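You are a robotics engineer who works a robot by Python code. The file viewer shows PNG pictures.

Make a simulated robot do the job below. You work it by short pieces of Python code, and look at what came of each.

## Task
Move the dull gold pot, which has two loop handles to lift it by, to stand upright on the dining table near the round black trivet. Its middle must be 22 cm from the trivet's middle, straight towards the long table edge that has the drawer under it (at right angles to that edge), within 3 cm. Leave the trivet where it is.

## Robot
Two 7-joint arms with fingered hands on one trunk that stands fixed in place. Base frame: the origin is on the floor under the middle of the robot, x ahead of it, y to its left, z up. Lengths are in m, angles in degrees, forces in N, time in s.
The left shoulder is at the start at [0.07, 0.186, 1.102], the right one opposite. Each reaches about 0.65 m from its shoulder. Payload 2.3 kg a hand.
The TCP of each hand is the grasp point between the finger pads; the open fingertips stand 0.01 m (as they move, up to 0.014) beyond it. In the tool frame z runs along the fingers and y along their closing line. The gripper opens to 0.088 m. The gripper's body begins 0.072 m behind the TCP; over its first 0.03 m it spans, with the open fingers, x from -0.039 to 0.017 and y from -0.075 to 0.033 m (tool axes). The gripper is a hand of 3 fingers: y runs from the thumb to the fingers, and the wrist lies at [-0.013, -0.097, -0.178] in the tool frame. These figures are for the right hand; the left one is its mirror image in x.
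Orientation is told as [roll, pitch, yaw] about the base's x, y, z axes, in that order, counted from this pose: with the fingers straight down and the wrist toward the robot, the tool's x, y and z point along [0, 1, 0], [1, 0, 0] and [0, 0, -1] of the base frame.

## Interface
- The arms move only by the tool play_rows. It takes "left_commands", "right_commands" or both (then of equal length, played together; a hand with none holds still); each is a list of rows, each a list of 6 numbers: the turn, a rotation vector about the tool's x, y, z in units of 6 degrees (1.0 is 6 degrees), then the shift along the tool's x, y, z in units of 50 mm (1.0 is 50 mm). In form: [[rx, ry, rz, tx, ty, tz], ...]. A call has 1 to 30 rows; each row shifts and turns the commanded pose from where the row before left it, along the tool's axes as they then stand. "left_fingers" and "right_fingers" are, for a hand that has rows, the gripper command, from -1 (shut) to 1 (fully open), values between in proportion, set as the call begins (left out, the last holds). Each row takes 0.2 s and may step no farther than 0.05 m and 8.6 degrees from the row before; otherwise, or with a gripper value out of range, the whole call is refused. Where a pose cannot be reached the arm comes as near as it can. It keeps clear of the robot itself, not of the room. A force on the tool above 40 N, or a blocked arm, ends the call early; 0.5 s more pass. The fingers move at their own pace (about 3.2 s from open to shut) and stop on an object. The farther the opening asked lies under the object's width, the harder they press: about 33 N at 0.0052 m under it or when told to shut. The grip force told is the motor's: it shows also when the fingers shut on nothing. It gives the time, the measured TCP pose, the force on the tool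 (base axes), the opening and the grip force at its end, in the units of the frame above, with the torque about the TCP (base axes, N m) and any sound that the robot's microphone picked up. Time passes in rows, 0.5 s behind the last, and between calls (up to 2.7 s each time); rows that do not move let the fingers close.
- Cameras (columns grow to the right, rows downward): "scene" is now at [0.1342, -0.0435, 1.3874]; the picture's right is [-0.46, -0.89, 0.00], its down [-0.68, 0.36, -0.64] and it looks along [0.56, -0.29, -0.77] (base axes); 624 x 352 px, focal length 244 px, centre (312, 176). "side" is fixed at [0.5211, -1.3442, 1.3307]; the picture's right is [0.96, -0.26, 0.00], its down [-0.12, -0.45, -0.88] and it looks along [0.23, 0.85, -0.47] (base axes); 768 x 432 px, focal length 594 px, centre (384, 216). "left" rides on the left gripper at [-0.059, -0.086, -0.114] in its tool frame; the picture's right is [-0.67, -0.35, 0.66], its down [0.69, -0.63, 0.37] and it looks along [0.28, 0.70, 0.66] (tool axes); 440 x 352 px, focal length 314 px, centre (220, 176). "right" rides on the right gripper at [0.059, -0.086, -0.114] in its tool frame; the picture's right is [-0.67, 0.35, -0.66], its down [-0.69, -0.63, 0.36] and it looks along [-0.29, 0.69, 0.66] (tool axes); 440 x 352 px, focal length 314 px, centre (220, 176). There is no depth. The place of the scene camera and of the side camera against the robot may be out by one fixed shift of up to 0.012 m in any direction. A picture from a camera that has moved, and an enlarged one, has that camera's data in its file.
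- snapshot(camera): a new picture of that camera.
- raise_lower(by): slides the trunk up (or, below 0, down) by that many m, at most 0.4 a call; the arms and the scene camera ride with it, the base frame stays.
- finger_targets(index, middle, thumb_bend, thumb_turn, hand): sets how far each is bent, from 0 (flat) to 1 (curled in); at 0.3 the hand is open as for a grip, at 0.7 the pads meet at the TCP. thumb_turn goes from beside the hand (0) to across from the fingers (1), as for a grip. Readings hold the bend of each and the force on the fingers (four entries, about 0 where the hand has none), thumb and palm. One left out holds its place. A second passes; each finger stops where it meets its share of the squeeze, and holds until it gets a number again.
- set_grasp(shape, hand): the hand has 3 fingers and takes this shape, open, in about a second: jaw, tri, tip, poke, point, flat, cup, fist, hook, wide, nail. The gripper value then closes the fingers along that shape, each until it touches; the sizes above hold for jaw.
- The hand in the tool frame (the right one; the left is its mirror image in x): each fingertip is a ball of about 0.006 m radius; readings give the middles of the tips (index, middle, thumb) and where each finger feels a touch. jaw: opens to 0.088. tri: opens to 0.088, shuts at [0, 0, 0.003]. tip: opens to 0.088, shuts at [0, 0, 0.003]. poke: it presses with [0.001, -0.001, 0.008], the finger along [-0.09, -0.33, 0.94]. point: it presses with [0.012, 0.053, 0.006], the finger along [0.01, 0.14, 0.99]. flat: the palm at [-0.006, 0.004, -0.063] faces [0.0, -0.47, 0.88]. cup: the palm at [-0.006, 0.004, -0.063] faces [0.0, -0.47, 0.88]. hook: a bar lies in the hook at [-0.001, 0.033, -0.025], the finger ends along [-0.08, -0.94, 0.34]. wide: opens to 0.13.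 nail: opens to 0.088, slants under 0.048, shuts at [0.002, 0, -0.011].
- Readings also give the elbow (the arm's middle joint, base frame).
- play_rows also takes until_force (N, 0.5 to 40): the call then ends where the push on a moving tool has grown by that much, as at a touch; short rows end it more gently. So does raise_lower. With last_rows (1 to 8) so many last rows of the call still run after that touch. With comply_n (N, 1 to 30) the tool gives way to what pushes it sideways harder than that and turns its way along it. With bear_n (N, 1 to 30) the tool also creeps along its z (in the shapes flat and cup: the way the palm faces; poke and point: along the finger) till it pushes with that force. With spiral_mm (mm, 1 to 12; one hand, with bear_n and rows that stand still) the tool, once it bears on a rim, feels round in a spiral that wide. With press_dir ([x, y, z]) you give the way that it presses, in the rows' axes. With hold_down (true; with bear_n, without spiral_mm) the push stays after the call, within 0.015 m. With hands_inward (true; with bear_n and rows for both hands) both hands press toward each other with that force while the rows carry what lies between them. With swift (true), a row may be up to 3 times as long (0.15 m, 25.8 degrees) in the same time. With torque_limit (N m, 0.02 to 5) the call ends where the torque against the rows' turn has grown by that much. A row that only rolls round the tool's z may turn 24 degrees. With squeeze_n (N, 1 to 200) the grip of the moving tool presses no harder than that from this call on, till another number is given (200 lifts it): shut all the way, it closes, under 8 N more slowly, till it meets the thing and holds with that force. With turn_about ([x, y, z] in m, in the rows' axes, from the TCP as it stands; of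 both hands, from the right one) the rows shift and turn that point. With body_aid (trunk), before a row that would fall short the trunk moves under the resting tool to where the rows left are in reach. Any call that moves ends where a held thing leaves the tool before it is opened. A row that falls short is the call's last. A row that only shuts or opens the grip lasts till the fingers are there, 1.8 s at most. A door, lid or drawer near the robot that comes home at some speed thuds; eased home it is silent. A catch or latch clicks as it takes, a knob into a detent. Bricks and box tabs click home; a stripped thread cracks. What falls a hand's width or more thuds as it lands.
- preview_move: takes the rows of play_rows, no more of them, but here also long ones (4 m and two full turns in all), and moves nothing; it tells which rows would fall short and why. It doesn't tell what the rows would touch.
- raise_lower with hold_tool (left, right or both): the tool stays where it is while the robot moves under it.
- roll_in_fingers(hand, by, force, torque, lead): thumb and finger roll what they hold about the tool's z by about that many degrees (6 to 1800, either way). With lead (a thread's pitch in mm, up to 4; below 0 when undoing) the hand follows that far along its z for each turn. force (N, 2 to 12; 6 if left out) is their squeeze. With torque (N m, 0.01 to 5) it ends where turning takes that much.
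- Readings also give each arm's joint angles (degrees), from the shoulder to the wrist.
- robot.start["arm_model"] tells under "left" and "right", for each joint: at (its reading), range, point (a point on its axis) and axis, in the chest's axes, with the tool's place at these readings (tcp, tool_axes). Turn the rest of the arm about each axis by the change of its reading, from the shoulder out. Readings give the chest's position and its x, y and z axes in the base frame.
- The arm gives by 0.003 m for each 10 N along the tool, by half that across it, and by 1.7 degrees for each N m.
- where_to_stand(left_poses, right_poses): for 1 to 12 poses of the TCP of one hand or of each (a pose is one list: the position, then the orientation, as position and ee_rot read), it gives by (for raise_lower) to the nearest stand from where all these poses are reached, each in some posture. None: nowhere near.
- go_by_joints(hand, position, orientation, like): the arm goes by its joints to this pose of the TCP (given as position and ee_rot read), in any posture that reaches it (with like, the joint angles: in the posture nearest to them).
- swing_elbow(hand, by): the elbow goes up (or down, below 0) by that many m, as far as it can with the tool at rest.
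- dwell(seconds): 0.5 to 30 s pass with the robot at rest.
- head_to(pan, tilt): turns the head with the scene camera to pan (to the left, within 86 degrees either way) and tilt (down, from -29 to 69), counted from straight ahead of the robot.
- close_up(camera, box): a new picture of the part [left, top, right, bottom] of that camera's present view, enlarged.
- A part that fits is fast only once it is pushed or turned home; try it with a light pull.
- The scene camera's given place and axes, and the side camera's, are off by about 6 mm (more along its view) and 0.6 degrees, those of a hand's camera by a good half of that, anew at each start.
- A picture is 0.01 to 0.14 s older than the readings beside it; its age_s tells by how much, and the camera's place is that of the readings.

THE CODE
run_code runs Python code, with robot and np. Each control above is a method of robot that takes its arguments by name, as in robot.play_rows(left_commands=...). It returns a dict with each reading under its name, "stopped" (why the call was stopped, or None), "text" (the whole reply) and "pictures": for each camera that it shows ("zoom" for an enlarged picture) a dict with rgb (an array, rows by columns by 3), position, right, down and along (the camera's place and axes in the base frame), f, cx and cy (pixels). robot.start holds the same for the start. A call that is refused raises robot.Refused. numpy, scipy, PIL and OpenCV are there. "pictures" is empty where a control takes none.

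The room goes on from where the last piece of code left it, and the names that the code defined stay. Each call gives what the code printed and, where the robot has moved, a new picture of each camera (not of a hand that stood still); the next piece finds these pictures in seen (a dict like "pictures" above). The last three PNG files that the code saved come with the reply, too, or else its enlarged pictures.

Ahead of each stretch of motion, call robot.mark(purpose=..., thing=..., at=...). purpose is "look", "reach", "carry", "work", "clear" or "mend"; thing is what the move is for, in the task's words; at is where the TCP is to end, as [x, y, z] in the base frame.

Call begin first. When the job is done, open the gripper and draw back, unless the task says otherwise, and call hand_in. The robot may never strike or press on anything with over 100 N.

Request:
begin()

```text
The code runs in /workdir/runs/start0.
t: 0.0
left_position: [0.4586, -0.035, 0.9969]
left_ee_rot: [0.1, 0.1, 0.0]
left_ft_force: [-0.6, 0.5, 0.4]
left_torque: [-0.01, 0.01, 0.0]
left_width: 0.0877
left_grip_force: 0.1
left_shape: jaw
left_bend: [0.3, 0.3, 0.3, 0.97]
left_finger forces: [0.0, 0.0, 0.1, 0.0, 0.0, 0.0]
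left_fingertips: [[-0.0052, 0.0489, 0.0026], [0.0088, 0.051, 0.0029], [0.0, -0.0495, 0.0003]]
left_joint angles: [125.9, -0.6, 62.0, 82.7, 92.5, 62.1, -97.0]
left_elbow: [0.2632, 0.1666, 1.225]
right_position: [0.2964, -0.3463, 0.986]
right_ee_rot: [0.1, -0.1, 0.1]
right_ft_force: [0.8, -0.3, -0.4]
right_torque: [-0.01, -0.02, -0.01]
right_width: 0.0876
right_grip_force: 0.1
right_shape: jaw
right_bend: [0.3, 0.3, 0.3, 0.97]
right_finger forces: [0.0, 0.0, 0.0, 0.0, 0.0, 0.1]
right_fingertips: [[0.0045, 0.0492, 0.0016], [-0.0097, 0.0505, 0.0028], [0.0, -0.0497, 0.0008]]
right_joint angles: [157.3, -1.0, -62.0, 132.5, -97.5, 50.8, 58.8]
right_elbow: [0.1659, -0.2, 1.3083]
trunk travel left (down, up): [-0.66, 0.18]
chest position: [0.0044, -0.0024, 1.103]
chest axes: [[1.0, -0.0002, -0.0043], [0.0002, 1.0, 0.002], [0.0043, -0.002, 1.0]]
head pan, tilt: [-27.5, 50.2]
at 0 s; pictures: scene, right, left, side
```

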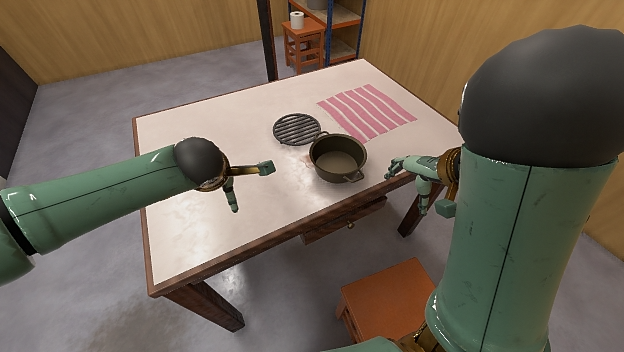

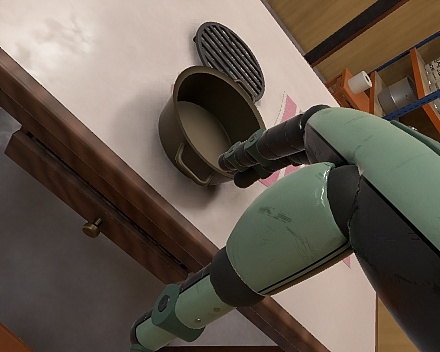

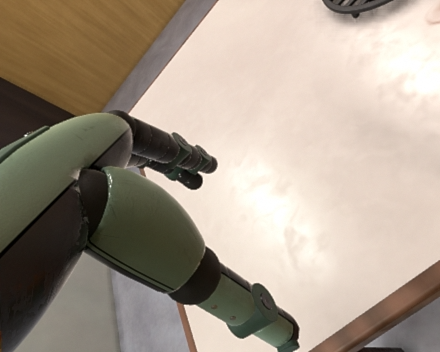

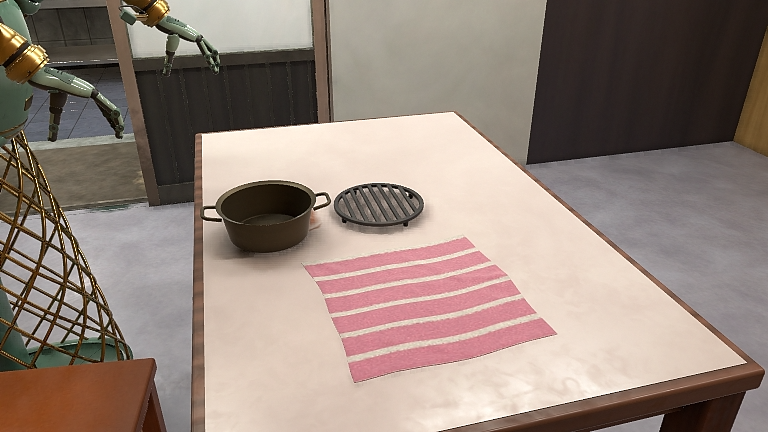

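```python
import numpy as np
from PIL import Image
S=robot.start
print(S.keys())
for k,p in S['pictures'].items():
    print(k,{a:(np.round(b,4).tolist() if a!='rgb' else b.shape) for a,b in p.items()})
print(S['arm_model'])
z1=robot.close_up(camera='scene',box=[262,100,382,195])
z2=robot.close_up(camera='side',box=[190,160,440,270])
z3=robot.close_up(camera='right',box=[140,10,300,200])
```

```text
dict_keys(['stopped', 'text', 't', 'left_position', 'left_ee_rot', 'left_ft_force', 'left_torque', 'left_width', 'left_grip_force', 'left_shape', 'left_bend', 'left_finger forces', 'left_fingertips', 'left_joint angles', 'left_elbow', 'right_position', 'right_ee_rot', 'right_ft_force', 'right_torque', 'right_width', 'right_grip_force', 'right_shape', 'right_bend', 'right_finger forces', 'right_fingertips', 'right_joint angles', 'right_elbow', 'trunk travel left (down, up)', 'chest position', 'chest axes', 'head pan, tilt', 'pictures', 'arm_model'])
scene {'position': [0.1342, -0.0435, 1.3874], 'right': [-0.462, -0.8869, 0.0002], 'down': [-0.6837, 0.356, -0.6371], 'along': [0.565, -0.2945, -0.7708], 'f': 244.3, 'cx': 312.0, 'cy': 176.0, 'age_s': 0.036, 'rgb': (352, 624, 3)}
right {'position': [0.2104, -0.2842, 1.099], 'right': [0.3478, -0.6718, 0.6539], 'down': [-0.63, -0.684, -0.3678], 'along': [0.6944, -0.284, -0.6611], 'f': 314.0, 'cx': 220.0, 'cy': 176.0, 'age_s': 0.026, 'rgb': (352, 440, 3)}
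left {'position': [0.3738, -0.0934, 1.1112], 'right': [-0.3494, -0.6698, -0.6552], 'down': [-0.6303, 0.6855, -0.3646], 'along': [0.6934, 0.2856, -0.6616], 'f': 314.0, 'cx': 220.0, 'cy': 176.0, 'age_s': 0.05, 'rgb': (352, 440, 3)}
side {'position': [0.5211, -1.3442, 1.3307], 'right': [0.9643, -0.2649, 0.0], 'down': [-0.1248, -0.4542, -0.8821], 'along': [0.2337, 0.8506, -0.471], 'f': 593.5, 'cx': 384.0, 'cy': 216.0, 'age_s': 0.062, 'rgb': (432, 768, 3)}
{'left': {'at': [125.95, -0.57, 62.03, 82.69, 92.48, 62.08, -97.01], 'range': [[-66.0, 170.0], [-23.0, 147.0], [-147.0, 147.0], [2.0, 144.0], [-164.0, 164.0], [-115.0, 115.0], [-172.0, 172.0]], 'point': [[0.0653, 0.1344, -0.0003], [0.0653, 0.1882, -0.0004], [0.1207, 0.1876, 0.0402], [0.2561, 0.1658, 0.1259], [0.2988, 0.1089, 0.12], [0.352, -0.0172, 0.0764], [0.3854, -0.0173, 0.0328]], 'axis': [[0.0, -1.0, 0.002], [-0.5905, 0.0016, 0.807], [-0.807, 0.0088, -0.5905], [0.5253, 0.4675, -0.711], [-0.3703, 0.8779, 0.3036], [0.7881, 0.1239, 0.603], [-0.6079, 0.0023, 0.794]], 'slides': [False, False, False, False, False, False, False], 'tcp': [0.4502, -0.0304, -0.1006], 'tool_axes': [[-0.0001, 1.0, -0.003], [1.0, 0.0001, 0.0077], [0.0077, -0.003, -1.0]]}, 'right': {'at': [157.28, -1.05, -62.05, 132.5, -97.45, 50.79, 58.81], 'range': [[-66.0, 170.0], [-23.0, 147.0], [-147.0, 147.0], [2.0, 144.0], [-164.0, 164.0], [-115.0, 115.0], [-172.0, 172.0]], 'point': [[0.0653, -0.13, 0.0003], [0.0653, -0.1837, 0.0004], [0.0915, -0.1823, 0.0638], [0.1628, -0.1995, 0.208], [0.1806, -0.2578, 0.1709], [0.19, -0.3533, 0.064], [0.2235, -0.3534, 0.0204]], 'axis': [[0.0, -1.0, 0.002], [0.9241, -0.0008, -0.3822], [0.3822, 0.0202, 0.9239], [0.813, 0.468, -0.3465], [0.0657, -0.665, -0.744], [0.6791, -0.5164, 0.5216], [0.608, -0.0023, -0.794]], 'slides':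 [False, False, False, False, False, False, False], 'tcp': [0.2883, -0.3411, -0.1131], 'tool_axes': [[0.0001, 1.0, -0.0029], [1.0, -0.0001, 0.0077], [0.0077, -0.0029, -1.0]]}}
at 0 s; pictures: 002_zoom.png, 003_zoom.png, 004_zoom.png
```

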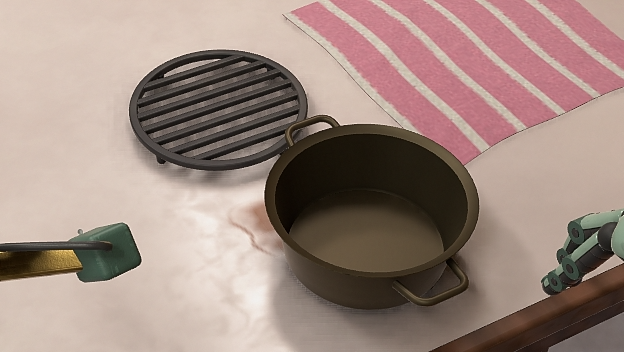

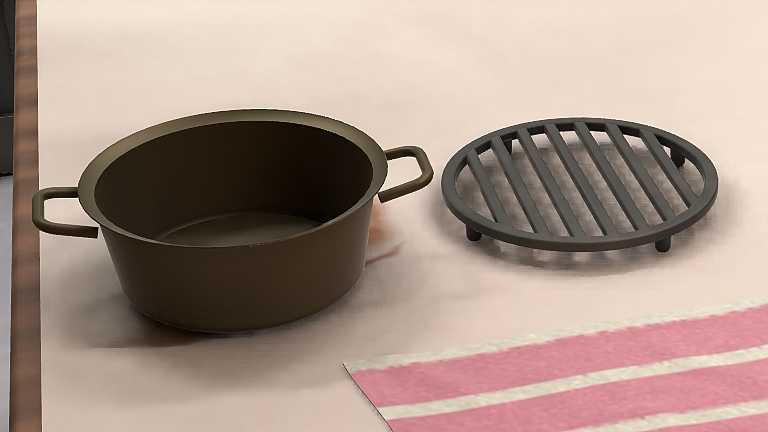

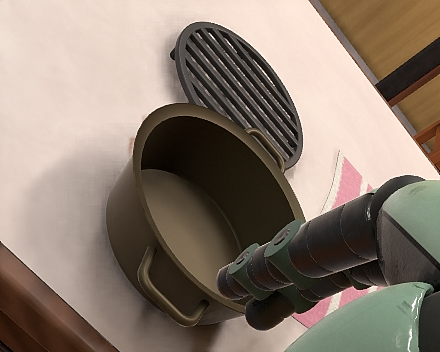

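```python
print(z1['pictures']['zoom'].keys(), {a:b for a,b in z1['pictures']['zoom'].items() if a!='rgb'})
def ray(p,u,v):
    d=np.array(p['along'])+np.array(p['right'])*(u-p['cx'])/p['f']+np.array(p['down'])*(v-p['cy'])/p['f']
    return np.array(p['position']),d/np.linalg.norm(d)
def tri(*obs):
    A=np.zeros((3,3));b=np.zeros(3);R=[]
    for p,u,v in obs:
        o,d=ray(p,u,v);M=np.eye(3)-np.outer(d,d);A+=M;b+=M@o;R.append((o,M))
    X=np.linalg.solve(A,b)
    return X,[round(float(np.linalg.norm(M@(X-o))),4) for o,M in R]
def onz(p,u,v,z):
    o,d=ray(p,u,v);return o+d*(z-o[2])/d[2]
def proj(p,X):
    X=np.atleast_2d(X)-np.array(p['position'])
    z=X@np.array(p['along'])
    return np.c_[p['cx']+p['f']*(X@np.array(p['right']))/z,p['cy']+p['f']*(X@np.array(p['down']))/z]
P=S['pictures'];sc=P['scene'];sd=P['side'];rc=P['right'];lc=P['left']
print(tri((sc,149,296),(sd,195,133)))
print(tri((sc,133,118),(sd,455,112)))
print(tri((sc,363,58),(sd,765,368)))
Z1=z1['pictures']['zoom'];Z2=z2['pictures']['zoom'];Z3=z3['pictures']['zoom']
def cu(cam,box):
    return robot.close_up(camera=cam,box=box)['pictures']['zoom']
A=cu('scene',[110,190,400,352]);B=cu('scene',[290,120,394,190]);C=cu('side',[195,170,335,260])
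```

```text
dict_keys(['position', 'right', 'down', 'along', 'f', 'cx', 'cy', 'age_s', 'rgb']) {'position': array([ 0.1342, -0.0435,  1.3874]), 'right': array([-4.620e-01, -8.869e-01,  2.000e-04]), 'down': array([-0.6837,  0.356 , -0.6371]), 'along': array([ 0.565 , -0.2945, -0.7708]), 'f': 905.3, 'cx': 274.9, 'cy': 281.6, 'age_s': 0.036}
(array([0.43301043, 0.21867366, 0.78617254]), [0.0006, 0.0006])
(array([1.16783606, 0.21917593, 0.78290619]), [0.0031, 0.0031])
(array([ 1.1755789, -0.8952162,  0.7796497]), [0.0036, 0.0036])
at 0 s; pictures: 005_zoom.png, 006_zoom.png, 007_zoom.png
```

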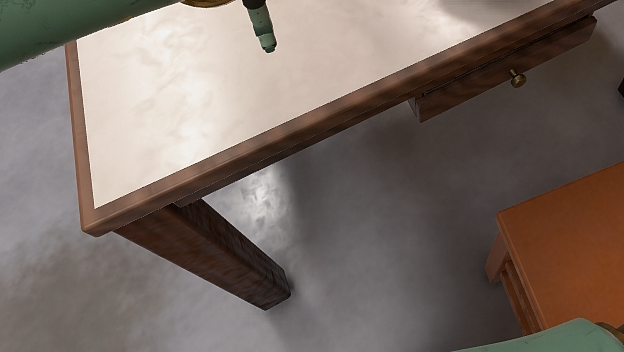

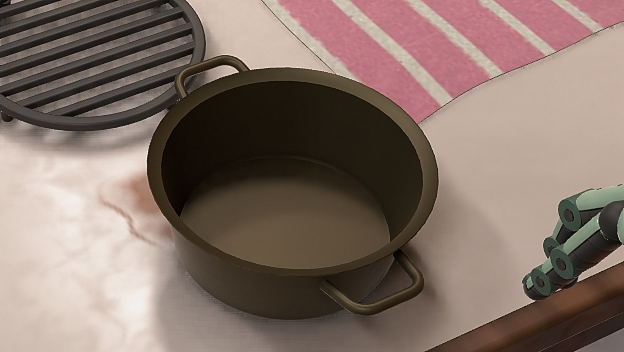

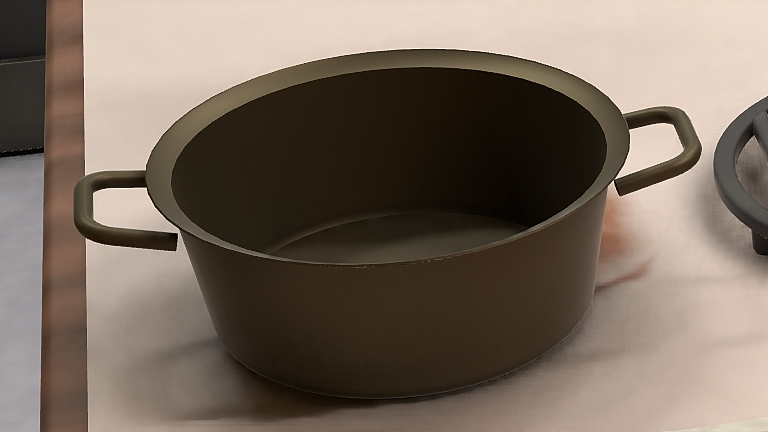

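```python
from scipy.optimize import least_squares
def fitc(obs,x0):
    def res(x):
        r=[]
        for p,pts in obs:
            for u,v in pts:
                X=onz(p,u,v,x[2]);r.append(np.hypot(*(X[:2]-x[:2]))-x[3])
        return r
    s=least_squares(res,x0);return s.x,np.round(s.fun,4)
rimB=[(147,165),(438,182),(285,68),(300,276),(180,100),(190,239),(395,105),(400,247)]
rimC=[(146,180),(630,138),(420,49),(350,267),(250,82),(560,72),(200,240),(560,218)]
rim3=[(133,160),(175,103),(230,120),(285,182),(152,240),(200,291)]
print('rim',fitc([(B,rimB),(C,rimC)],[.55,-.36,.86,.1]))
print('rim3',fitc([(B,rimB),(C,rimC),(Z3,rim3)],[.55,-.36,.86,.1]))
t1=[(129,112),(308,103),(220,49),(215,170),(160,66),(285,68),(155,155),(270,156)]
t2=[(441,188),(718,182),(580,117),(580,250),(490,134),(675,135),(480,232),(680,228)]
t3=[(200,21),(176,52),(302,135),(260,57),(190,100)]
print('triv',fitc([(Z1,t1),(Z2,t2)],[.77,-.27,.8,.1]))
print('triv',fitc([(Z1,t1),(Z2,t2),(Z3,t3)],[.77,-.27,.8,.1]))
# handle corners
print('near R',tri((B,418,286),(C,83,226)))
print('near L',tri((B,362,310),(C,85,183)))
print('far R',tri((B,230,60),(C,695,155)))
print('far L',tri((B,181,77),(C,675,115)))
for u,v in [(94,209),(300,115),(550,2)]: print('edge scene',onz(A,u,v,.783))
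for u,v in [(203,134),(204,431)]: print('edge side',onz(sd,u,v,.783))
```

```text
rim (array([ 0.57220839, -0.3643087 ,  0.84963635,  0.08943118]), array([ 0.0013, -0.0019,  0.0022, -0.0014,  0.0028, -0.001 , -0.0011,
       -0.0023,  0.002 , -0.0019,  0.0007,  0.0022,  0.0004, -0.003 ,
        0.0024, -0.0015]))
rim3 (array([ 0.56865198, -0.36205897,  0.84709173,  0.08956485]), array([ 0.0012, -0.0017,  0.0093, -0.0079,  0.0071, -0.0057,  0.0041,
       -0.0065, -0.0014,  0.0018,  0.0048, -0.0013,  0.0012,  0.0022,
       -0.0021, -0.0012,  0.0025, -0.004 , -0.0077, -0.0126,  0.0105,
        0.0074]))
triv (array([ 0.79278512, -0.32535218,  0.79797034,  0.0918963 ]), array([-0.0002, -0.0038,  0.0048, -0.001 ,  0.0025, -0.0009,  0.0005,
       -0.0047,  0.0006, -0.0051,  0.0017,  0.0043,  0.0002, -0.0027,
        0.0049, -0.0013]))
triv (array([ 0.79159242, -0.32266799,  0.79506281,  0.09154101]), array([-0.0012, -0.0008,  0.0114, -0.006 ,  0.0065,  0.0052, -0.0041,
       -0.0077, -0.0008, -0.0026,  0.006 ,  0.0016,  0.0024,  0.002 ,
        0.002 , -0.0018, -0.005 ,  0.0039, -0.0068, -0.0143,  0.0101]))
near R (array([ 0.45951015, -0.38072734,  0.8428628 ]), [0.0026, 0.0026])
near L (array([ 0.46026457, -0.34321341,  0.84170663]), [0.0027, 0.0027])
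far R (array([ 0.68320788, -0.3827969 ,  0.84219305]), [0.0012, 0.0012])
far L (array([ 0.6827056 , -0.34529263,  0.84202237]), [0.0017, 0.0017])
edge scene [0.45327549 0.20804439 0.783     ]
edge scene [ 0.45417001 -0.02519982  0.783     ]
edge scene [ 0.45402354 -0.39595936  0.783     ]
edge side [0.45342265 0.21538225 0.783     ]
edge side [ 0.44906979 -0.81322774  0.783     ]
at 0 s; pictures: none, as the robot has not moved
```

```python
from scipy.spatial.transform import Rotation as Rot
from scipy.optimize import minimize
AM=S['arm_model']
def fk(hand,q,full=False):
    m=AM[hand];R=np.eye(3);t=np.zeros(3);pts=[]
    for i in range(7):
        p=np.array(m['point'][i]);a=np.array(m['axis'][i]);a=a/np.linalg.norm(a)
        pts.append(R@p+t)
        Ri=Rot.from_rotvec(a*np.radians(q[i]-m['at'][i])).as_matrix()
        t=R@(p-Ri@p)+t;R=R@Ri
    T=R@np.array(m['tcp'])+t;Rt=R@np.array(m['tool_axes']).T
    return (T,Rt,np.array(pts)) if full else (T,Rt)
ch=np.array(S['chest position']);CA=np.array(S['chest axes']).T
for h in ['left','right']:
    T,Rt,pts=fk(h,S[h+'_joint angles'],True)
    print(h,ch+CA@T,S[h+'_position'],ch+CA@pts[1])
for h,tg in [('left',[.458,-.362,.842]),('left',[.462,-.34,.842]),('right',[.684,-.364,.842])]:
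  for cz in [.85,.9,.95,1.0]:
    best=None
    for k in range(6):
        rg=np.array(AM[h]['range']);q0=rg[:,0]+np.random.rand(7)*(rg[:,1]-rg[:,0])
        s=least_squares(lambda q:np.array([ch[0],ch[1],cz])+CA@fk(h,q)[0]-tg,q0,bounds=(rg[:,0],rg[:,1]))
        if best is None or s.cost<best.cost:best=s
    print(h,tg,cz,np.round(np.linalg.norm(best.fun),4),np.round(best.x))
D=cu('side',[20,40,160,150]);E=cu('side',[110,0,240,85]);F=cu('scene',[375,135,480,225])
```

```text
left [ 0.45394777 -0.03261011  0.99984219] [0.4586, -0.035, 0.9969] [0.06973593 0.18578774 1.10269561]
right [ 0.29215942 -0.34301768  0.98782489] [0.2964, -0.3463, 0.986] [ 0.06966498 -0.18611386  1.10275181]
left [0.458, -0.362, 0.842] 0.85 0.0601 [ 89. -23.  90.  50.  90.  -7. 114.]
left [0.458, -0.362, 0.842] 0.9 0.0617 [ 82. -23.  90.  50. -12.  -3. 165.]
left [0.458, -0.362, 0.842] 0.95 0.066 [ 74. -23.  90.  48. -14.  -3. 166.]
left [0.458, -0.362, 0.842] 1.0 0.073 [ 68. -23.  90.  47.  80.  -6. 114.]
left [0.462, -0.34, 0.842] 0.85 0.0416 [ 89. -23.  90.  49. 149. -14. 136.]
left [0.462, -0.34, 0.842] 0.9 0.0433 [  82.  -23.   90.   48.  -81.   -6. -160.]
left [0.462, -0.34, 0.842] 0.95 0.0478 [ 75. -23.  90.  47.  11.  15. -16.]
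left [0.462, -0.34, 0.842] 1.0 0.0551 [ 68. -23.  90.  45.  88.  -6. 114.]
right [0.684, -0.364, 0.842] 0.85 0.0 [ 99.   5. -54.  30.  23.  18.  33.]
right [0.684, -0.364, 0.842] 0.9 0.0 [  73.   10. -147.   25.   31.   19.   11.]
right [0.684, -0.364, 0.842] 0.95 0.0033 [ 80.  22.  93.  12. -17.  -3. 169.]
right [0.684, -0.364, 0.842] 1.0 0.0135 [  71.   12. -146.   12.  -52.   12.  -56.]
at 0 s; pictures: 008_zoom.png, 009_zoom.png, 010_zoom.png
```

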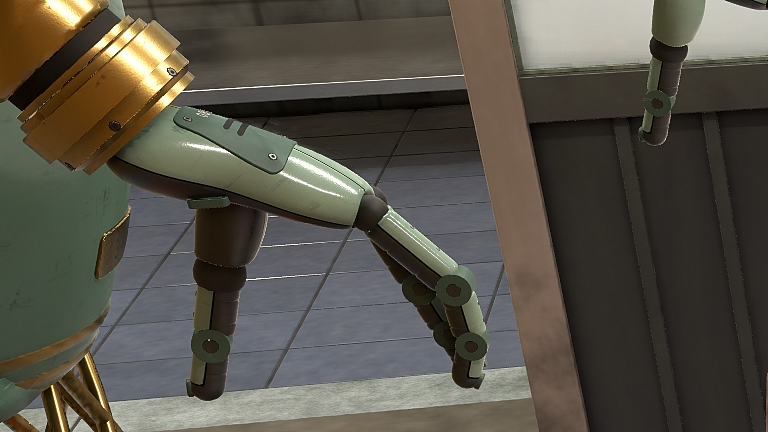

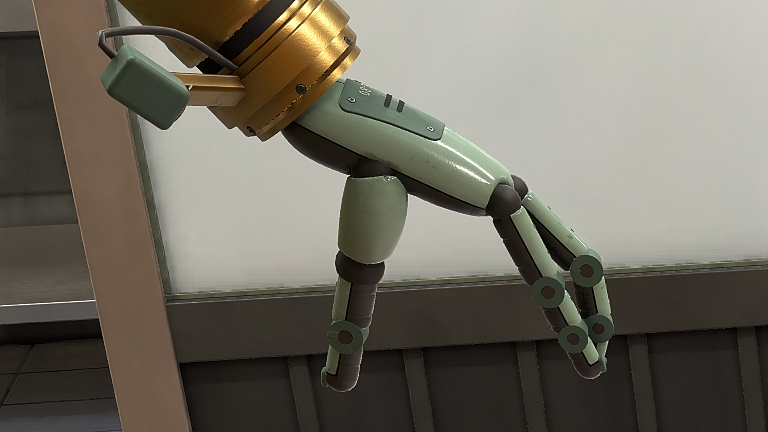

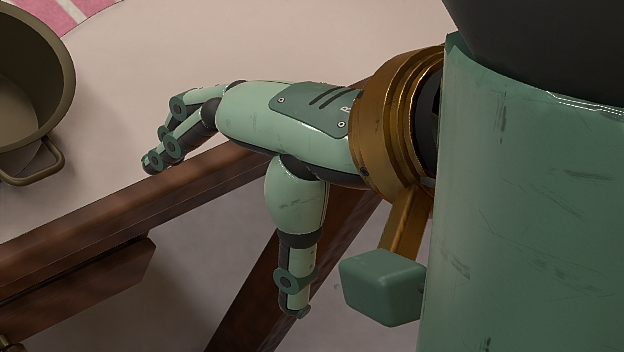

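```python
print(robot.where_to_stand(left_poses=[[0.46,-0.345,0.842,0,-60,-55]])['text'])
import cv2
def tile(ps,name,cols=2):
    ims=[p['rgb'] for p in ps];h=max(i.shape[0] for i in ims);w=max(i.shape[1] for i in ims)
    rows=(len(ims)+cols-1)//cols;o=np.zeros((rows*h,cols*w,3),np.uint8)
    for k,i in enumerate(ims):o[(k//cols)*h:(k//cols)*h+i.shape[0],(k%cols)*w:(k%cols)*w+i.shape[1]]=i
    Image.fromarray(o).save(name)
G=cu('right',[155,125,229,190]);H=cu('right',[185,15,285,110]);I=cu('left',[315,0,400,60])
```

```text
by: None
at 0 s; pictures: scene, side, 012_zoom.png, 013_zoom.png, 014_zoom.png
```

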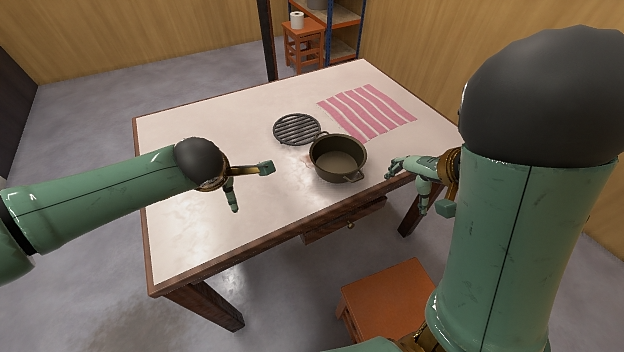

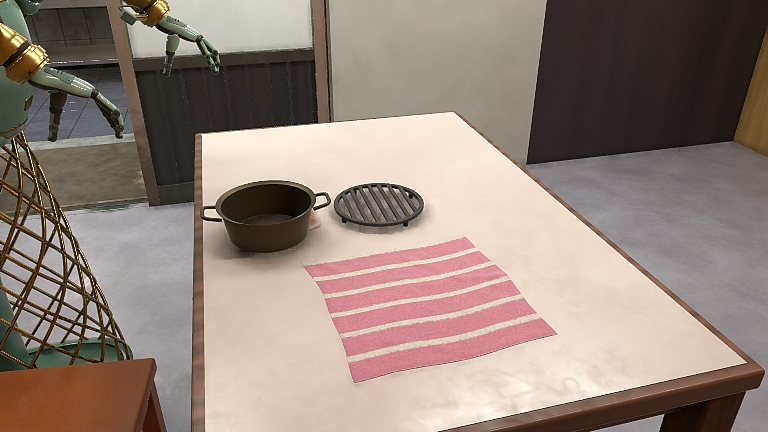

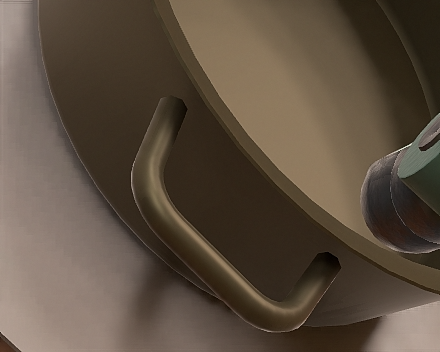

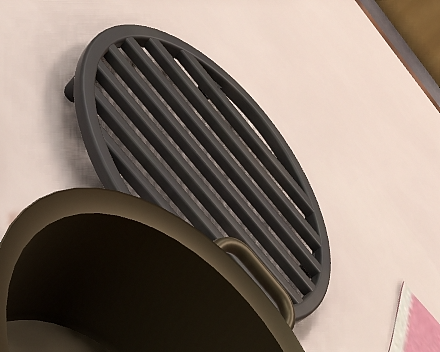

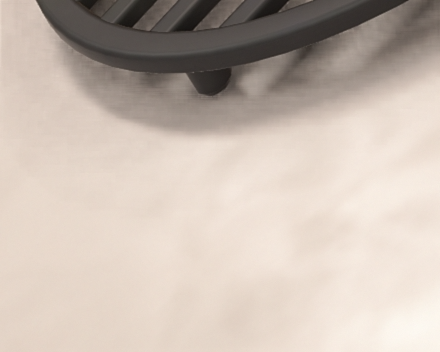

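```python
def around(cam,u,v):
    W,Hh={'scene':(624,352),'side':(768,432),'right':(440,352),'left':(440,352)}[cam]
    w,h=W/6,Hh/6
    l=min(max(u-w/2,0),W-w);t=min(max(v-h/2,0),Hh-h)
    return cu(cam,[int(l),int(t),int(l+w),int(t+h)])
def crop(p,full,u,v,r=100):
    # point in zoom coords
    uu=p['cx']+(u-full['cx'])*p['f']/full['f'];vv=p['cy']+(v-full['cy'])*p['f']/full['f']
    x0=int(uu-r);y0=int(vv-r)
    im=np.pad(p['rgb'],((r*2,r*2),(r*2,r*2),(0,0)))[y0+2*r:y0+4*r,x0+2*r:x0+4*r].copy()
    q=dict(p);q['rgb']=im;q['cx']=p['cx']-x0;q['cy']=p['cy']-y0;return q
L=[('scene',154,286),('scene',136,119),('scene',362,59),('scene',316,103),('scene',364,143),('scene',417,119),
   ('side',202,134),('side',453,113),('side',746,363),('side',466,236),('side',303,264),('side',354,382)]
CR=[crop(around(c,u,v),P[c],u,v) for c,u,v in L]
tile(CR,'corn.png',6)
```

```text
at 0 s; pictures: corn.png
```

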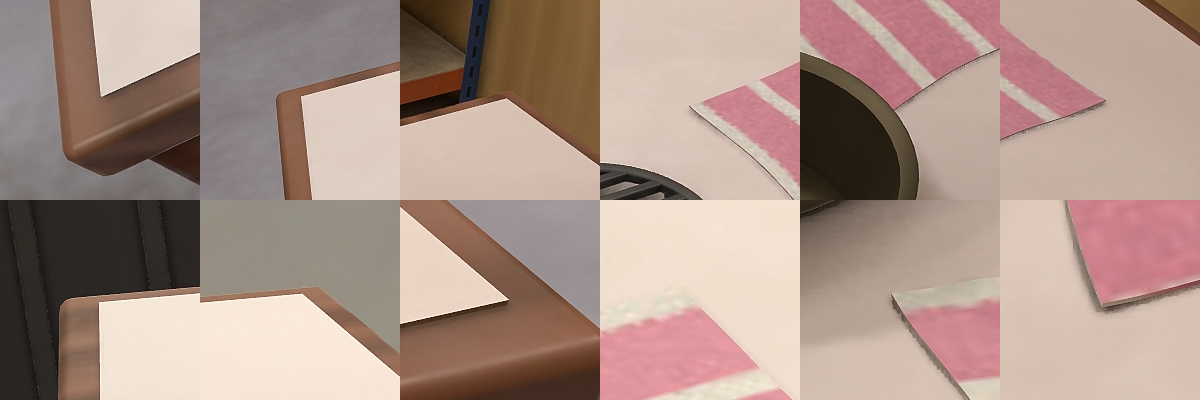

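```python
R0=np.array([[0,1,0],[1,0,0],[0,0,-1.]]).T
def Rof(e): return Rot.from_euler('xyz',e,degrees=True).as_matrix()@R0
def eof(R): return Rot.from_matrix(R@R0.T).as_euler('xyz',degrees=True)
def tips(r,h): return np.array(r[h+'_position'])+np.array(r[h+'_fingertips'])@Rof(r[h+'_ee_rot']).T
TR=tips(S,'right');TL=tips(S,'left')
cams=['scene','side','right','left']
def corr(p,c):
    Rm=np.array([p['right'],p['down'],p['along']]).T
    Rn=Rm@Rot.from_rotvec(c[:3]).as_matrix()
    q=dict(p);q['right'],q['down'],q['along']=Rn.T;q['position']=np.array(p['position'])+Rm@c[3:];return q
known=[('side',D,208,385,TR[2]),('side',D,467,374,TR[1]),('side',E,343,376,TL[2]),('side',E,586,365,TL[0]),
       ('scene',F,292,307,TR[2]),('scene',F,153,163,TR[0]),('scene',A,269,46,TL[2]),('right',Z3,235,282,TR[0])]
tabpts=[[('scene',CR[0],101,97),('side',CR[6],99,102)],[('scene',CR[1],101,96),('side',CR[7],103,94)],[('scene',CR[2],105,98),('side',CR[8],109,100)]]
free=[[('scene',CR[3],89,107),('side',CR[9],88,86),('right',H,404,281)],
      [('scene',B,325,285),('right',G,173,105)],
      [('side',C,177,241),('right',G,327,262)],
      [('scene',Z1,161,160),('left',I,209,80),('right',H,73,91)]]
rimB=[(147,165),(438,182),(285,68),(300,276),(180,100),(190,239),(395,105),(400,247)]
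rimG=[(200,100),(260,180),(330,238),(400,277)]
names=['zt','px','py','pz','pr','tx','ty','tz','tr']
def unpack(x):
    c={k:x[6*i:6*i+6] for i,k in enumerate(cams)};g=dict(zip(names,x[24:33]))
    tp=x[33:39].reshape(3,2);fp=x[39:].reshape(-1,3);return c,g,tp,fp
def cdist(p,u,v,cx,cy,cz,r):
    a=np.linspace(0,2*np.pi,721);X=np.c_[cx+r*np.cos(a),cy+r*np.sin(a),cz+0*a];U=proj(p,X)
    i=np.argmin(((U[:-1]-[u,v])**2).sum(1));t=U[i+1]-U[i];t/=np.linalg.norm(t);d=np.array([u,v])-U[i]
    return t[0]*d[1]-t[1]*d[0]
# white top edge in hand cams
def edgepts(p,pts,dirv):
    g=cv2.cvtColor(p['rgb'],cv2.COLOR_RGB2GRAY).astype(float);o=[]
    for u,v in pts:
        s=g[v-12:v+13,u];d=np.diff(s)*dirv;k=np.argmax(d);w=np.maximum(d[k-1:k+2],0)
        o.append((u+.5,v-12+k+1+(w@[-1,0,1])/w.sum()))
    return o
eR=edgepts(rc,[(10,56),(60,101),(110,147),(200,230)],-1);eL=edgepts(lc,[(330,336),(380,301),(430,266)],-1);eL2=edgepts(lc,[(150,88),(200,23)],1)
print(eR,eL,eL2)
def res(x):
    c,g,tp,fp=unpack(x);r=[]
    for k in cams:
        s=(0.45,.006) if k in('scene','side') else (0.25,.0025)
        r+=list(c[k][:3]/np.radians(s[0]))+list(c[k][3:]/s[1])
    for k,p,u,v,X in known:r+=list((proj(corr(p,c[k]),X)[0]-[u,v])/3)
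    for o,t in zip(tabpts,tp):
        for k,p,u,v in o:r+=list((proj(corr(p,c[k]),[*t,g['zt']])[0]-[u,v])/1.5)
    a=tp[1]-tp[0];b=tp[2]-tp[1];a/=np.linalg.norm(a);b/=np.linalg.norm(b);r.append(a@b/0.001)
    for k,p,e,n in[('right',rc,eR,a),('left',lc,eL,a),('left',lc,eL2,b),('scene',A,[(550,2)],a),('side',C,[(88,430)],a)]:
        for u,v in e:r.append((onz(corr(p,c[k]),u,v,g['zt'])[:2]-tp[0])@n/0.001)
    for o,X in zip(free,fp):
        for k,p,u,v in o:r+=list((proj(corr(p,c[k]),X)[0]-[u,v])/3)
    for k,p,e in[('scene',B,rimB),('side',C,rimC),('right',Z3,rim3[:4])]:
        q=corr(p,c[k])
        for u,v in e:r.append(cdist(q,u,v,g['px'],g['py'],g['pz'],g['pr'])/2)
    for k,p,e in[('scene',Z1,t1),('side',Z2,t2),('right',Z3,t3)]:
        q=corr(p,c[k])
        for u,v in e:r.append(cdist(q,u,v,g['tx'],g['ty'],g['tz'],g['tr'])/4)
    return np.array(r)
x0=np.r_[np.zeros(24),.783,.571,-.363,.85,.09,.792,-.325,.8,.092,.453,.21,1.15,.21,1.15,-.88,np.concatenate([tri(*[(p,u,v) for k,p,u,v in o])[0] for o in free])]
s=least_squares(res,x0,x_scale=0.01,loss='soft_l1');CC,GG,tp,fp=unpack(s.x)
np.set_printoptions(suppress=True,precision=4,linewidth=150)
for k in cams:print(k,np.degrees(CC[k][:3]),CC[k][3:])
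print({k:round(v,4) for k,v in GG.items()},tp,fp);print(np.round(s.fun,1))
```

```text
[(10.5, np.float64(56.483870967741936)), (60.5, np.float64(102.60571428571428)), (110.5, np.float64(148.7651515151515)), (200.5, np.float64(231.66935483870967))] [(330.5, np.float64(336.1909090909091)), (380.5, np.float64(301.2695652173913)), (430.5, np.float64(266.3178294573643))] [(150.5, np.float64(86.04424778761062)), (200.5, np.float64(23.03669724770642))]
scene [-0.4689  0.342   0.2178] [ 0.0076 -0.0009  0.0095]
side [-0.2927  0.2914  0.0744] [-0.0065  0.0057 -0.0001]
right [-0.4976  0.0513  0.0044] [0.006  0.0026 0.0033]
left [-2.5427 -3.5962 -1.4285] [-0.0027  0.0057 -0.0014]
{'zt': np.float64(0.7747), 'px': np.float64(0.5676), 'py': np.float64(-0.3734), 'pz': np.float64(0.8418), 'pr': np.float64(0.0887), 'tx': np.float64(0.7866), 'ty': np.float64(-0.3352), 'tz': np.float64(0.7895), 'tr': np.float64(0.0904)} [[ 0.4517  0.196 ]
 [ 1.154   0.1919]
 [ 1.1475 -0.8928]] [[ 0.9115 -0.4737  0.7774]
 [ 0.4841 -0.3455  0.8322]
 [ 0.4875 -0.398   0.8283]
 [ 0.8783 -0.2376  0.6886]]
[ -1.    0.8   0.5   1.3  -0.1   1.6  -0.7   0.6   0.2  -1.1   0.9  -0.   -2.    0.2   0.    2.4   1.    1.3 -10.2 -14.4  -5.7  -1.1   2.3  -0.6
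  -0.6   0.1   0.7   0.1  -0.9  -0.4   0.7   0.8   0.6  -1.3   0.1   0.4  -1.9   0.1  -0.1   0.1   0.4  -0.1  -0.1   0.2  -0.1  -0.    0.4  -0.3
   0.5   0.8  -0.1  -0.   -0.   -0.2  -0.2  -0.2  -0.1  -3.7   0.3   3.9  -0.1 215.7   0.    0.3  -0.4  -0.8  -0.2   0.3   0.1   0.    0.   -0.1
  -0.1   0.    0.2  -0.3  -0.1   0.2 -17.9  -1.3   0.2  -0.4  -9.6   0.3  -0.2   0.3  -0.   -0.2   0.1  -0.9  -0.5  -0.1   0.1   0.6   0.6   0.3
  -0.4  -0.7   0.1  -0.8   0.3   0.7   0.4  -0.9  -0.4  -0.2   0.4   0.2  -0.1   0.    0.2  -0.3  -0.5  -0.4   0.6   0.5   0.    0.3   0.6  -0.
   0.2  -0.    0.   -0.1   0.1]
at 0 s; pictures: none, as the robot has not moved
```

```python
eL2=[];free=free[:3]
x0=x0[:-3]
s=least_squares(res,x0,x_scale=0.01,loss='soft_l1');CC,GG,tp,fp=unpack(s.x)
for k in cams:print(k,np.degrees(CC[k][:3]),CC[k][3:])
print({k:round(float(v),4) for k,v in GG.items()},tp,fp);print(np.round(s.fun,1))
Bc,Cc,Gc=corr(B,CC['scene']),corr(C,CC['side']),corr(G,CC['right'])
# handle centreline model
def hline(h,sg=-1):
    yaw,r0,r1,w,z0,z1,cr=h
    pts=[(r0,w),(r1-cr,w),(r1-cr*.293,w-cr*.293),(r1,w-cr),(r1,-w+cr),(r1-cr*.293,-w+cr*.293),(r1-cr,-w),(r0,-w)]
    e=np.array([np.cos(yaw),np.sin(yaw)]);n=np.array([-e[1],e[0]])
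    return np.array([[*(np.array([GG['px'],GG['py']])+sg*r*e+t*n),z0+(z1-z0)*(r-r0)/(r1-r0)] for r,t in pts])
def pdist(U,q):
    a=U[:-1];d=U[1:]-a;t=np.clip(((q-a)*d).sum(1)/(d*d).sum(1),0,1);return np.linalg.norm(a+t[:,None]*d-q,axis=1).min()
ho=[(Bc,-1,[(325,285),(345,302),(362,310),(390,300),(417,287),(408,266)]),(Bc,1,[(183,92),(180,78),(205,65),(230,60),(243,67)]),
    (Cc,-1,[(177,241),(130,237),(92,230),(83,205),(90,183),(125,179)]),(Cc,1,[(617,188),(660,172),(692,153),(684,128),(670,114),(640,119)]),
    (Gc,-1,[(173,105),(158,143),(147,180),(160,215),(210,268),(255,309),(285,315),(308,290),(327,262)])]
sh=least_squares(lambda h:np.array([pdist(proj(p,hline(h,sg)),np.array(q)) for p,sg,qs in ho for q in qs]),[0,.08,.114,.026,.83,.835,.01],x_scale=.01)
print(sh.x,np.round(sh.fun,1));print(hline(sh.x))
# bottom
bo=[(Cc,[(300,391),(380,398),(460,389),(540,357),(240,363)]),(Bc,[(290,319),(230,305),(340,310)]),(Gc,[(50,95),(100,192),(150,250)])]
sb=least_squares(lambda b:np.array([cdist(p,u,v,GG['px'],GG['py'],b[0],b[1]) for p,qs in bo for u,v in qs]),[.776,.07],x_scale=.01);print(sb.x,sb.fun)
io=[(Cc,[(171,180),(420,67),(607,145),(260,97)]),(Bc,[(161,165),(290,81),(422,180)])]
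si=least_squares(lambda b:np.array([cdist(p,u,v,GG['px'],GG['py'],b[0],b[1]) for p,qs in io for u,v in qs]),[.84,.08],x_scale=.01);print(si.x,si.fun)
```

```text
scene [-0.6388  0.1272 -0.0235] [ 0.0073 -0.0023  0.0033]
side [-0.2972  0.1043 -0.0653] [-0.0001  0.0052 -0.0038]
right [-0.2553 -0.0016 -0.0854] [0.0056 0.0035 0.0012]
left [-0.0519  0.0456  0.0125] [ 0.0006  0.0008 -0.0006]
{'zt': 0.7721, 'px': 0.5697, 'py': -0.3716, 'pz': 0.8407, 'pr': 0.0893, 'tx': 0.7901, 'ty': -0.3319, 'tz': 0.788, 'tr': 0.091} [[ 0.4507  0.2039]
 [ 1.1586  0.2028]
 [ 1.1571 -0.8909]] [[ 0.9163 -0.4712  0.7761]
 [ 0.4863 -0.3446  0.8298]
 [ 0.4889 -0.3973  0.8271]]
[-1.4  0.3 -0.1  1.2 -0.4  0.6 -0.7  0.2 -0.1 -0.   0.9 -0.6 -1.  -0.  -0.3  2.3  1.4  0.5 -0.2  0.2  0.1  0.2  0.3 -0.2 -0.6 -0.1  0.2  0.1 -0.6
  0.   0.6  1.3  0.  -1.3  0.4  0.8 -0.3 -0.5  0.4  0.   0.1 -0.2 -0.  -0.1 -0.2  0.2  0.1 -0.1  0.   0.3 -0.   0.   0.1  0.1  0.  -0.1 -0.1  0.
  0.1  0.1  0.1  0.  -0.  -1.2 -0.1  0.2 -0.4 -0.1  0.1 -0.2 -0.1  0.   0.  -0.  -0.   0.   0.1  0.3  0.  -0.2  0.3 -0.7 -0.5 -0.1  0.1  0.4  0.5
  0.3 -0.5 -0.7  0.2 -0.9  0.1  0.5  0.4 -0.8 -0.3 -0.2  0.3  0.2 -0.1 -0.1  0.3 -0.3 -0.5 -0.5  0.5  0.6  0.   0.3  0.6 -0.   0.2 -0.3  0.3  0.1
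 -0. ]
[-0.0025 -1.8305  0.1133  0.0249  0.493   0.8325  0.0131] [1.1 1.5 0.1 2.1 0.3 0.7 2.6 0.3 0.4 0.6 0.4 0.7 2.1 1.  0.9 0.7 1.4 1.4 2.4 0.2 1.6 0.5 1.5 5.3 3.5 1.6 1.7 0.8 1.9 1.1 1.5 4. ]
[[ 2.4002 -0.3513  0.493 ]
 [ 0.4696 -0.3464  0.8302]
 [ 0.4603 -0.3503  0.8318]
 [ 0.4564 -0.3595  0.8325]
 [ 0.4564 -0.3832  0.8325]
 [ 0.4602 -0.3925  0.8318]
 [ 0.4695 -0.3963  0.8302]
 [ 2.4001 -0.4012  0.493 ]]
[0.775 0.071] [ 0.765  -0.6272  0.1636 -0.8508  0.5166 -1.1944 -1.555  -0.6988  0.9826 -0.0202  0.4313]
[0.8371 0.0808] [ 0.1716  0.0531  0.0005  0.0251  0.1026 -0.1273 -0.3661]
at 0 s; pictures: none, as the robot has not moved
```

```python
D2=corr(cu('side',[25,75,153,147]),CC['side']);F2=corr(cu('scene',[360,150,464,218]),CC['scene']);E2=corr(cu('side',[125,10,253,82]),CC['side'])
def bright(p,name,s=1.5,g=.6):
    im=(255*(p['rgb']/255.)**g).astype(np.uint8);Image.fromarray(cv2.resize(im,None,fx=s,fy=s,interpolation=cv2.INTER_CUBIC)).save(name)
bright(D2,'d2.png',1);bright(F2,'f2.png',2);bright(E2,'e2.png',1)
```

```text
at 0 s; pictures: d2.png, f2.png, e2.png
```

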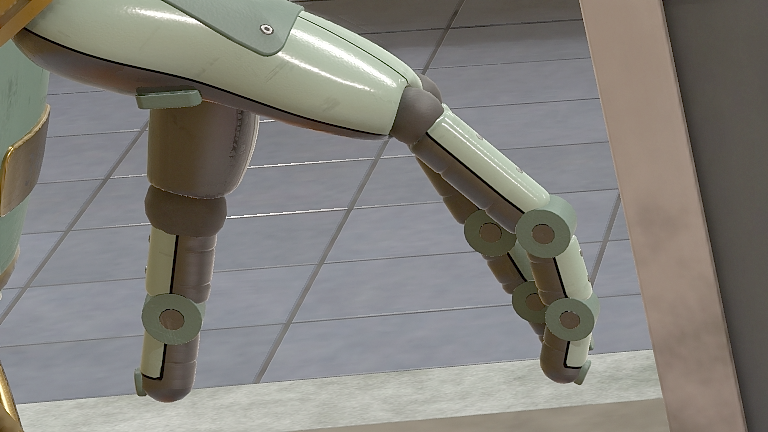

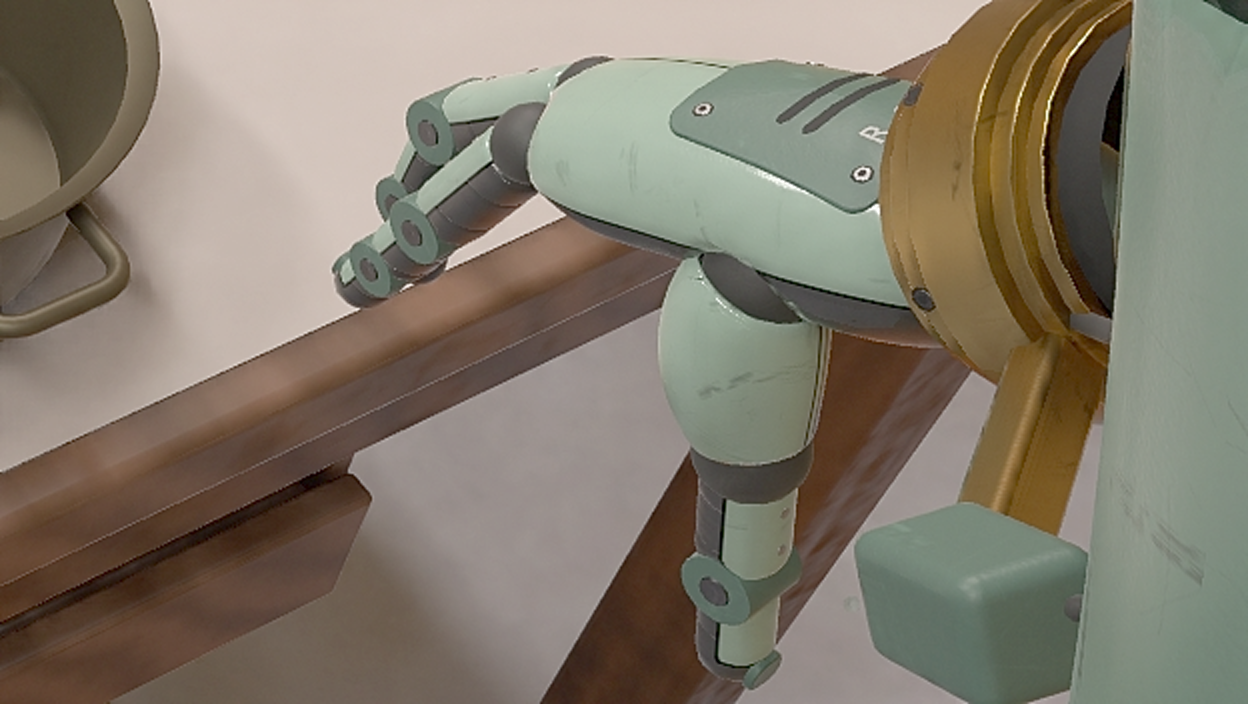

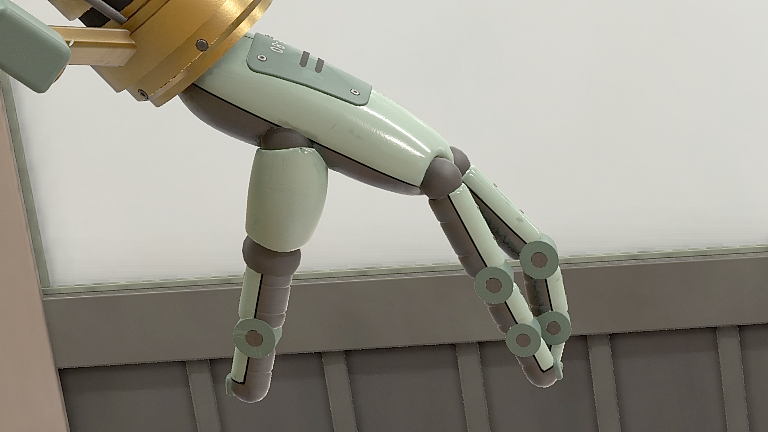

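```python
pr=np.array(S['right_position']);Rr=Rof(S['right_ee_rot'])
J={'tMCP':((186,205),(752,452)),'tIP':((174,314),(742,577)),'tTip':((167,378),(736,643)),'tBase':((205,85),(748,290)),
   'iMCP':((413,100),(535,148)),'iPIP':((490,229),(428,224)),'iDIP':((534,298),(384,262)),
   'mMCP':((413,115),(595,98)),'mPIP':((546,227),(445,124)),'mDIP':((572,314),(408,196))}
for k,(a,b) in J.items():
    X,e=tri((D2,*a),(F2,b[0]/2,b[1]/2));print(k,Rr.T@(X-pr),e)
print(D2['f']/((pr-D2['position'])@D2['along']))
def ik(h,p,R,cz,q0):
    rg=np.array(AM[h]['range'])
    def f(q):
        T,Rt=fk(h,q);return np.r_[(np.array([ch[0],ch[1],cz])+CA@T-p)*100,Rot.from_matrix(CA@Rt@R.T).as_rotvec()*20,(q-q0)*.0005]
    s=least_squares(f,np.clip(q0,rg[:,0]+.1,rg[:,1]-.1),bounds=(rg[:,0],rg[:,1]));return s.x,np.linalg.norm(s.fun[:6])
q0=np.array(S['right_joint angles'])
for yaw in(-90,90):
    Rg=Rot.from_euler('y',-22,degrees=True).as_matrix()@Rof([0,0,yaw]);pg=np.array([.488,-.3715,.797])
    q=q0
    rv=Rot.from_matrix(Rg@Rr.T).as_rotvec()
    for t in np.linspace(0,1,11):
        q,e=ik('right',pr+(pg-pr)*t,Rot.from_rotvec(rv*t).as_matrix()@Rr,1.103,q)
    print(yaw,eof(Rg),np.round(q),e,robot.where_to_stand(right_poses=[[*pg,*eof(Rg)]])['text'])
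```

```text
tMCP [ 0.0031 -0.0346 -0.0446] [0.0004, 0.0004]
tIP [ 0.0008 -0.044  -0.0162] [0.0005, 0.0005]
tTip [-0.001  -0.0492  0.0005] [0.0002, 0.0002]
tBase [ 0.0055 -0.0221 -0.0754] [0.0007, 0.0007]
iMCP [ 0.0081  0.0245 -0.0665] [0.0005, 0.0005]
iPIP [ 0.0082  0.0373 -0.0305] [0.0009, 0.0009]
iDIP [ 0.0069  0.0444 -0.0106] [0.0008, 0.0008]
mMCP [-0.0088  0.0276 -0.0674] [0.0002, 0.0002]
mPIP [-0.0079  0.0538 -0.0347] [0.0007, 0.0007]
mDIP [-0.0085  0.0558 -0.0104] [0.001, 0.001]
3705.6857589629967
-90 [ 22.   0. -90.] [ 93. -10. -42.  74.  10.  -8. 100.] 5.270981865038494e-05 by: -0.1
90 [-22.   0.  90.] [  76.   34.  -22.   12. -107.   78.   30.] 2.6713694350919472 by: None
at 0 s; pictures: scene, side
```

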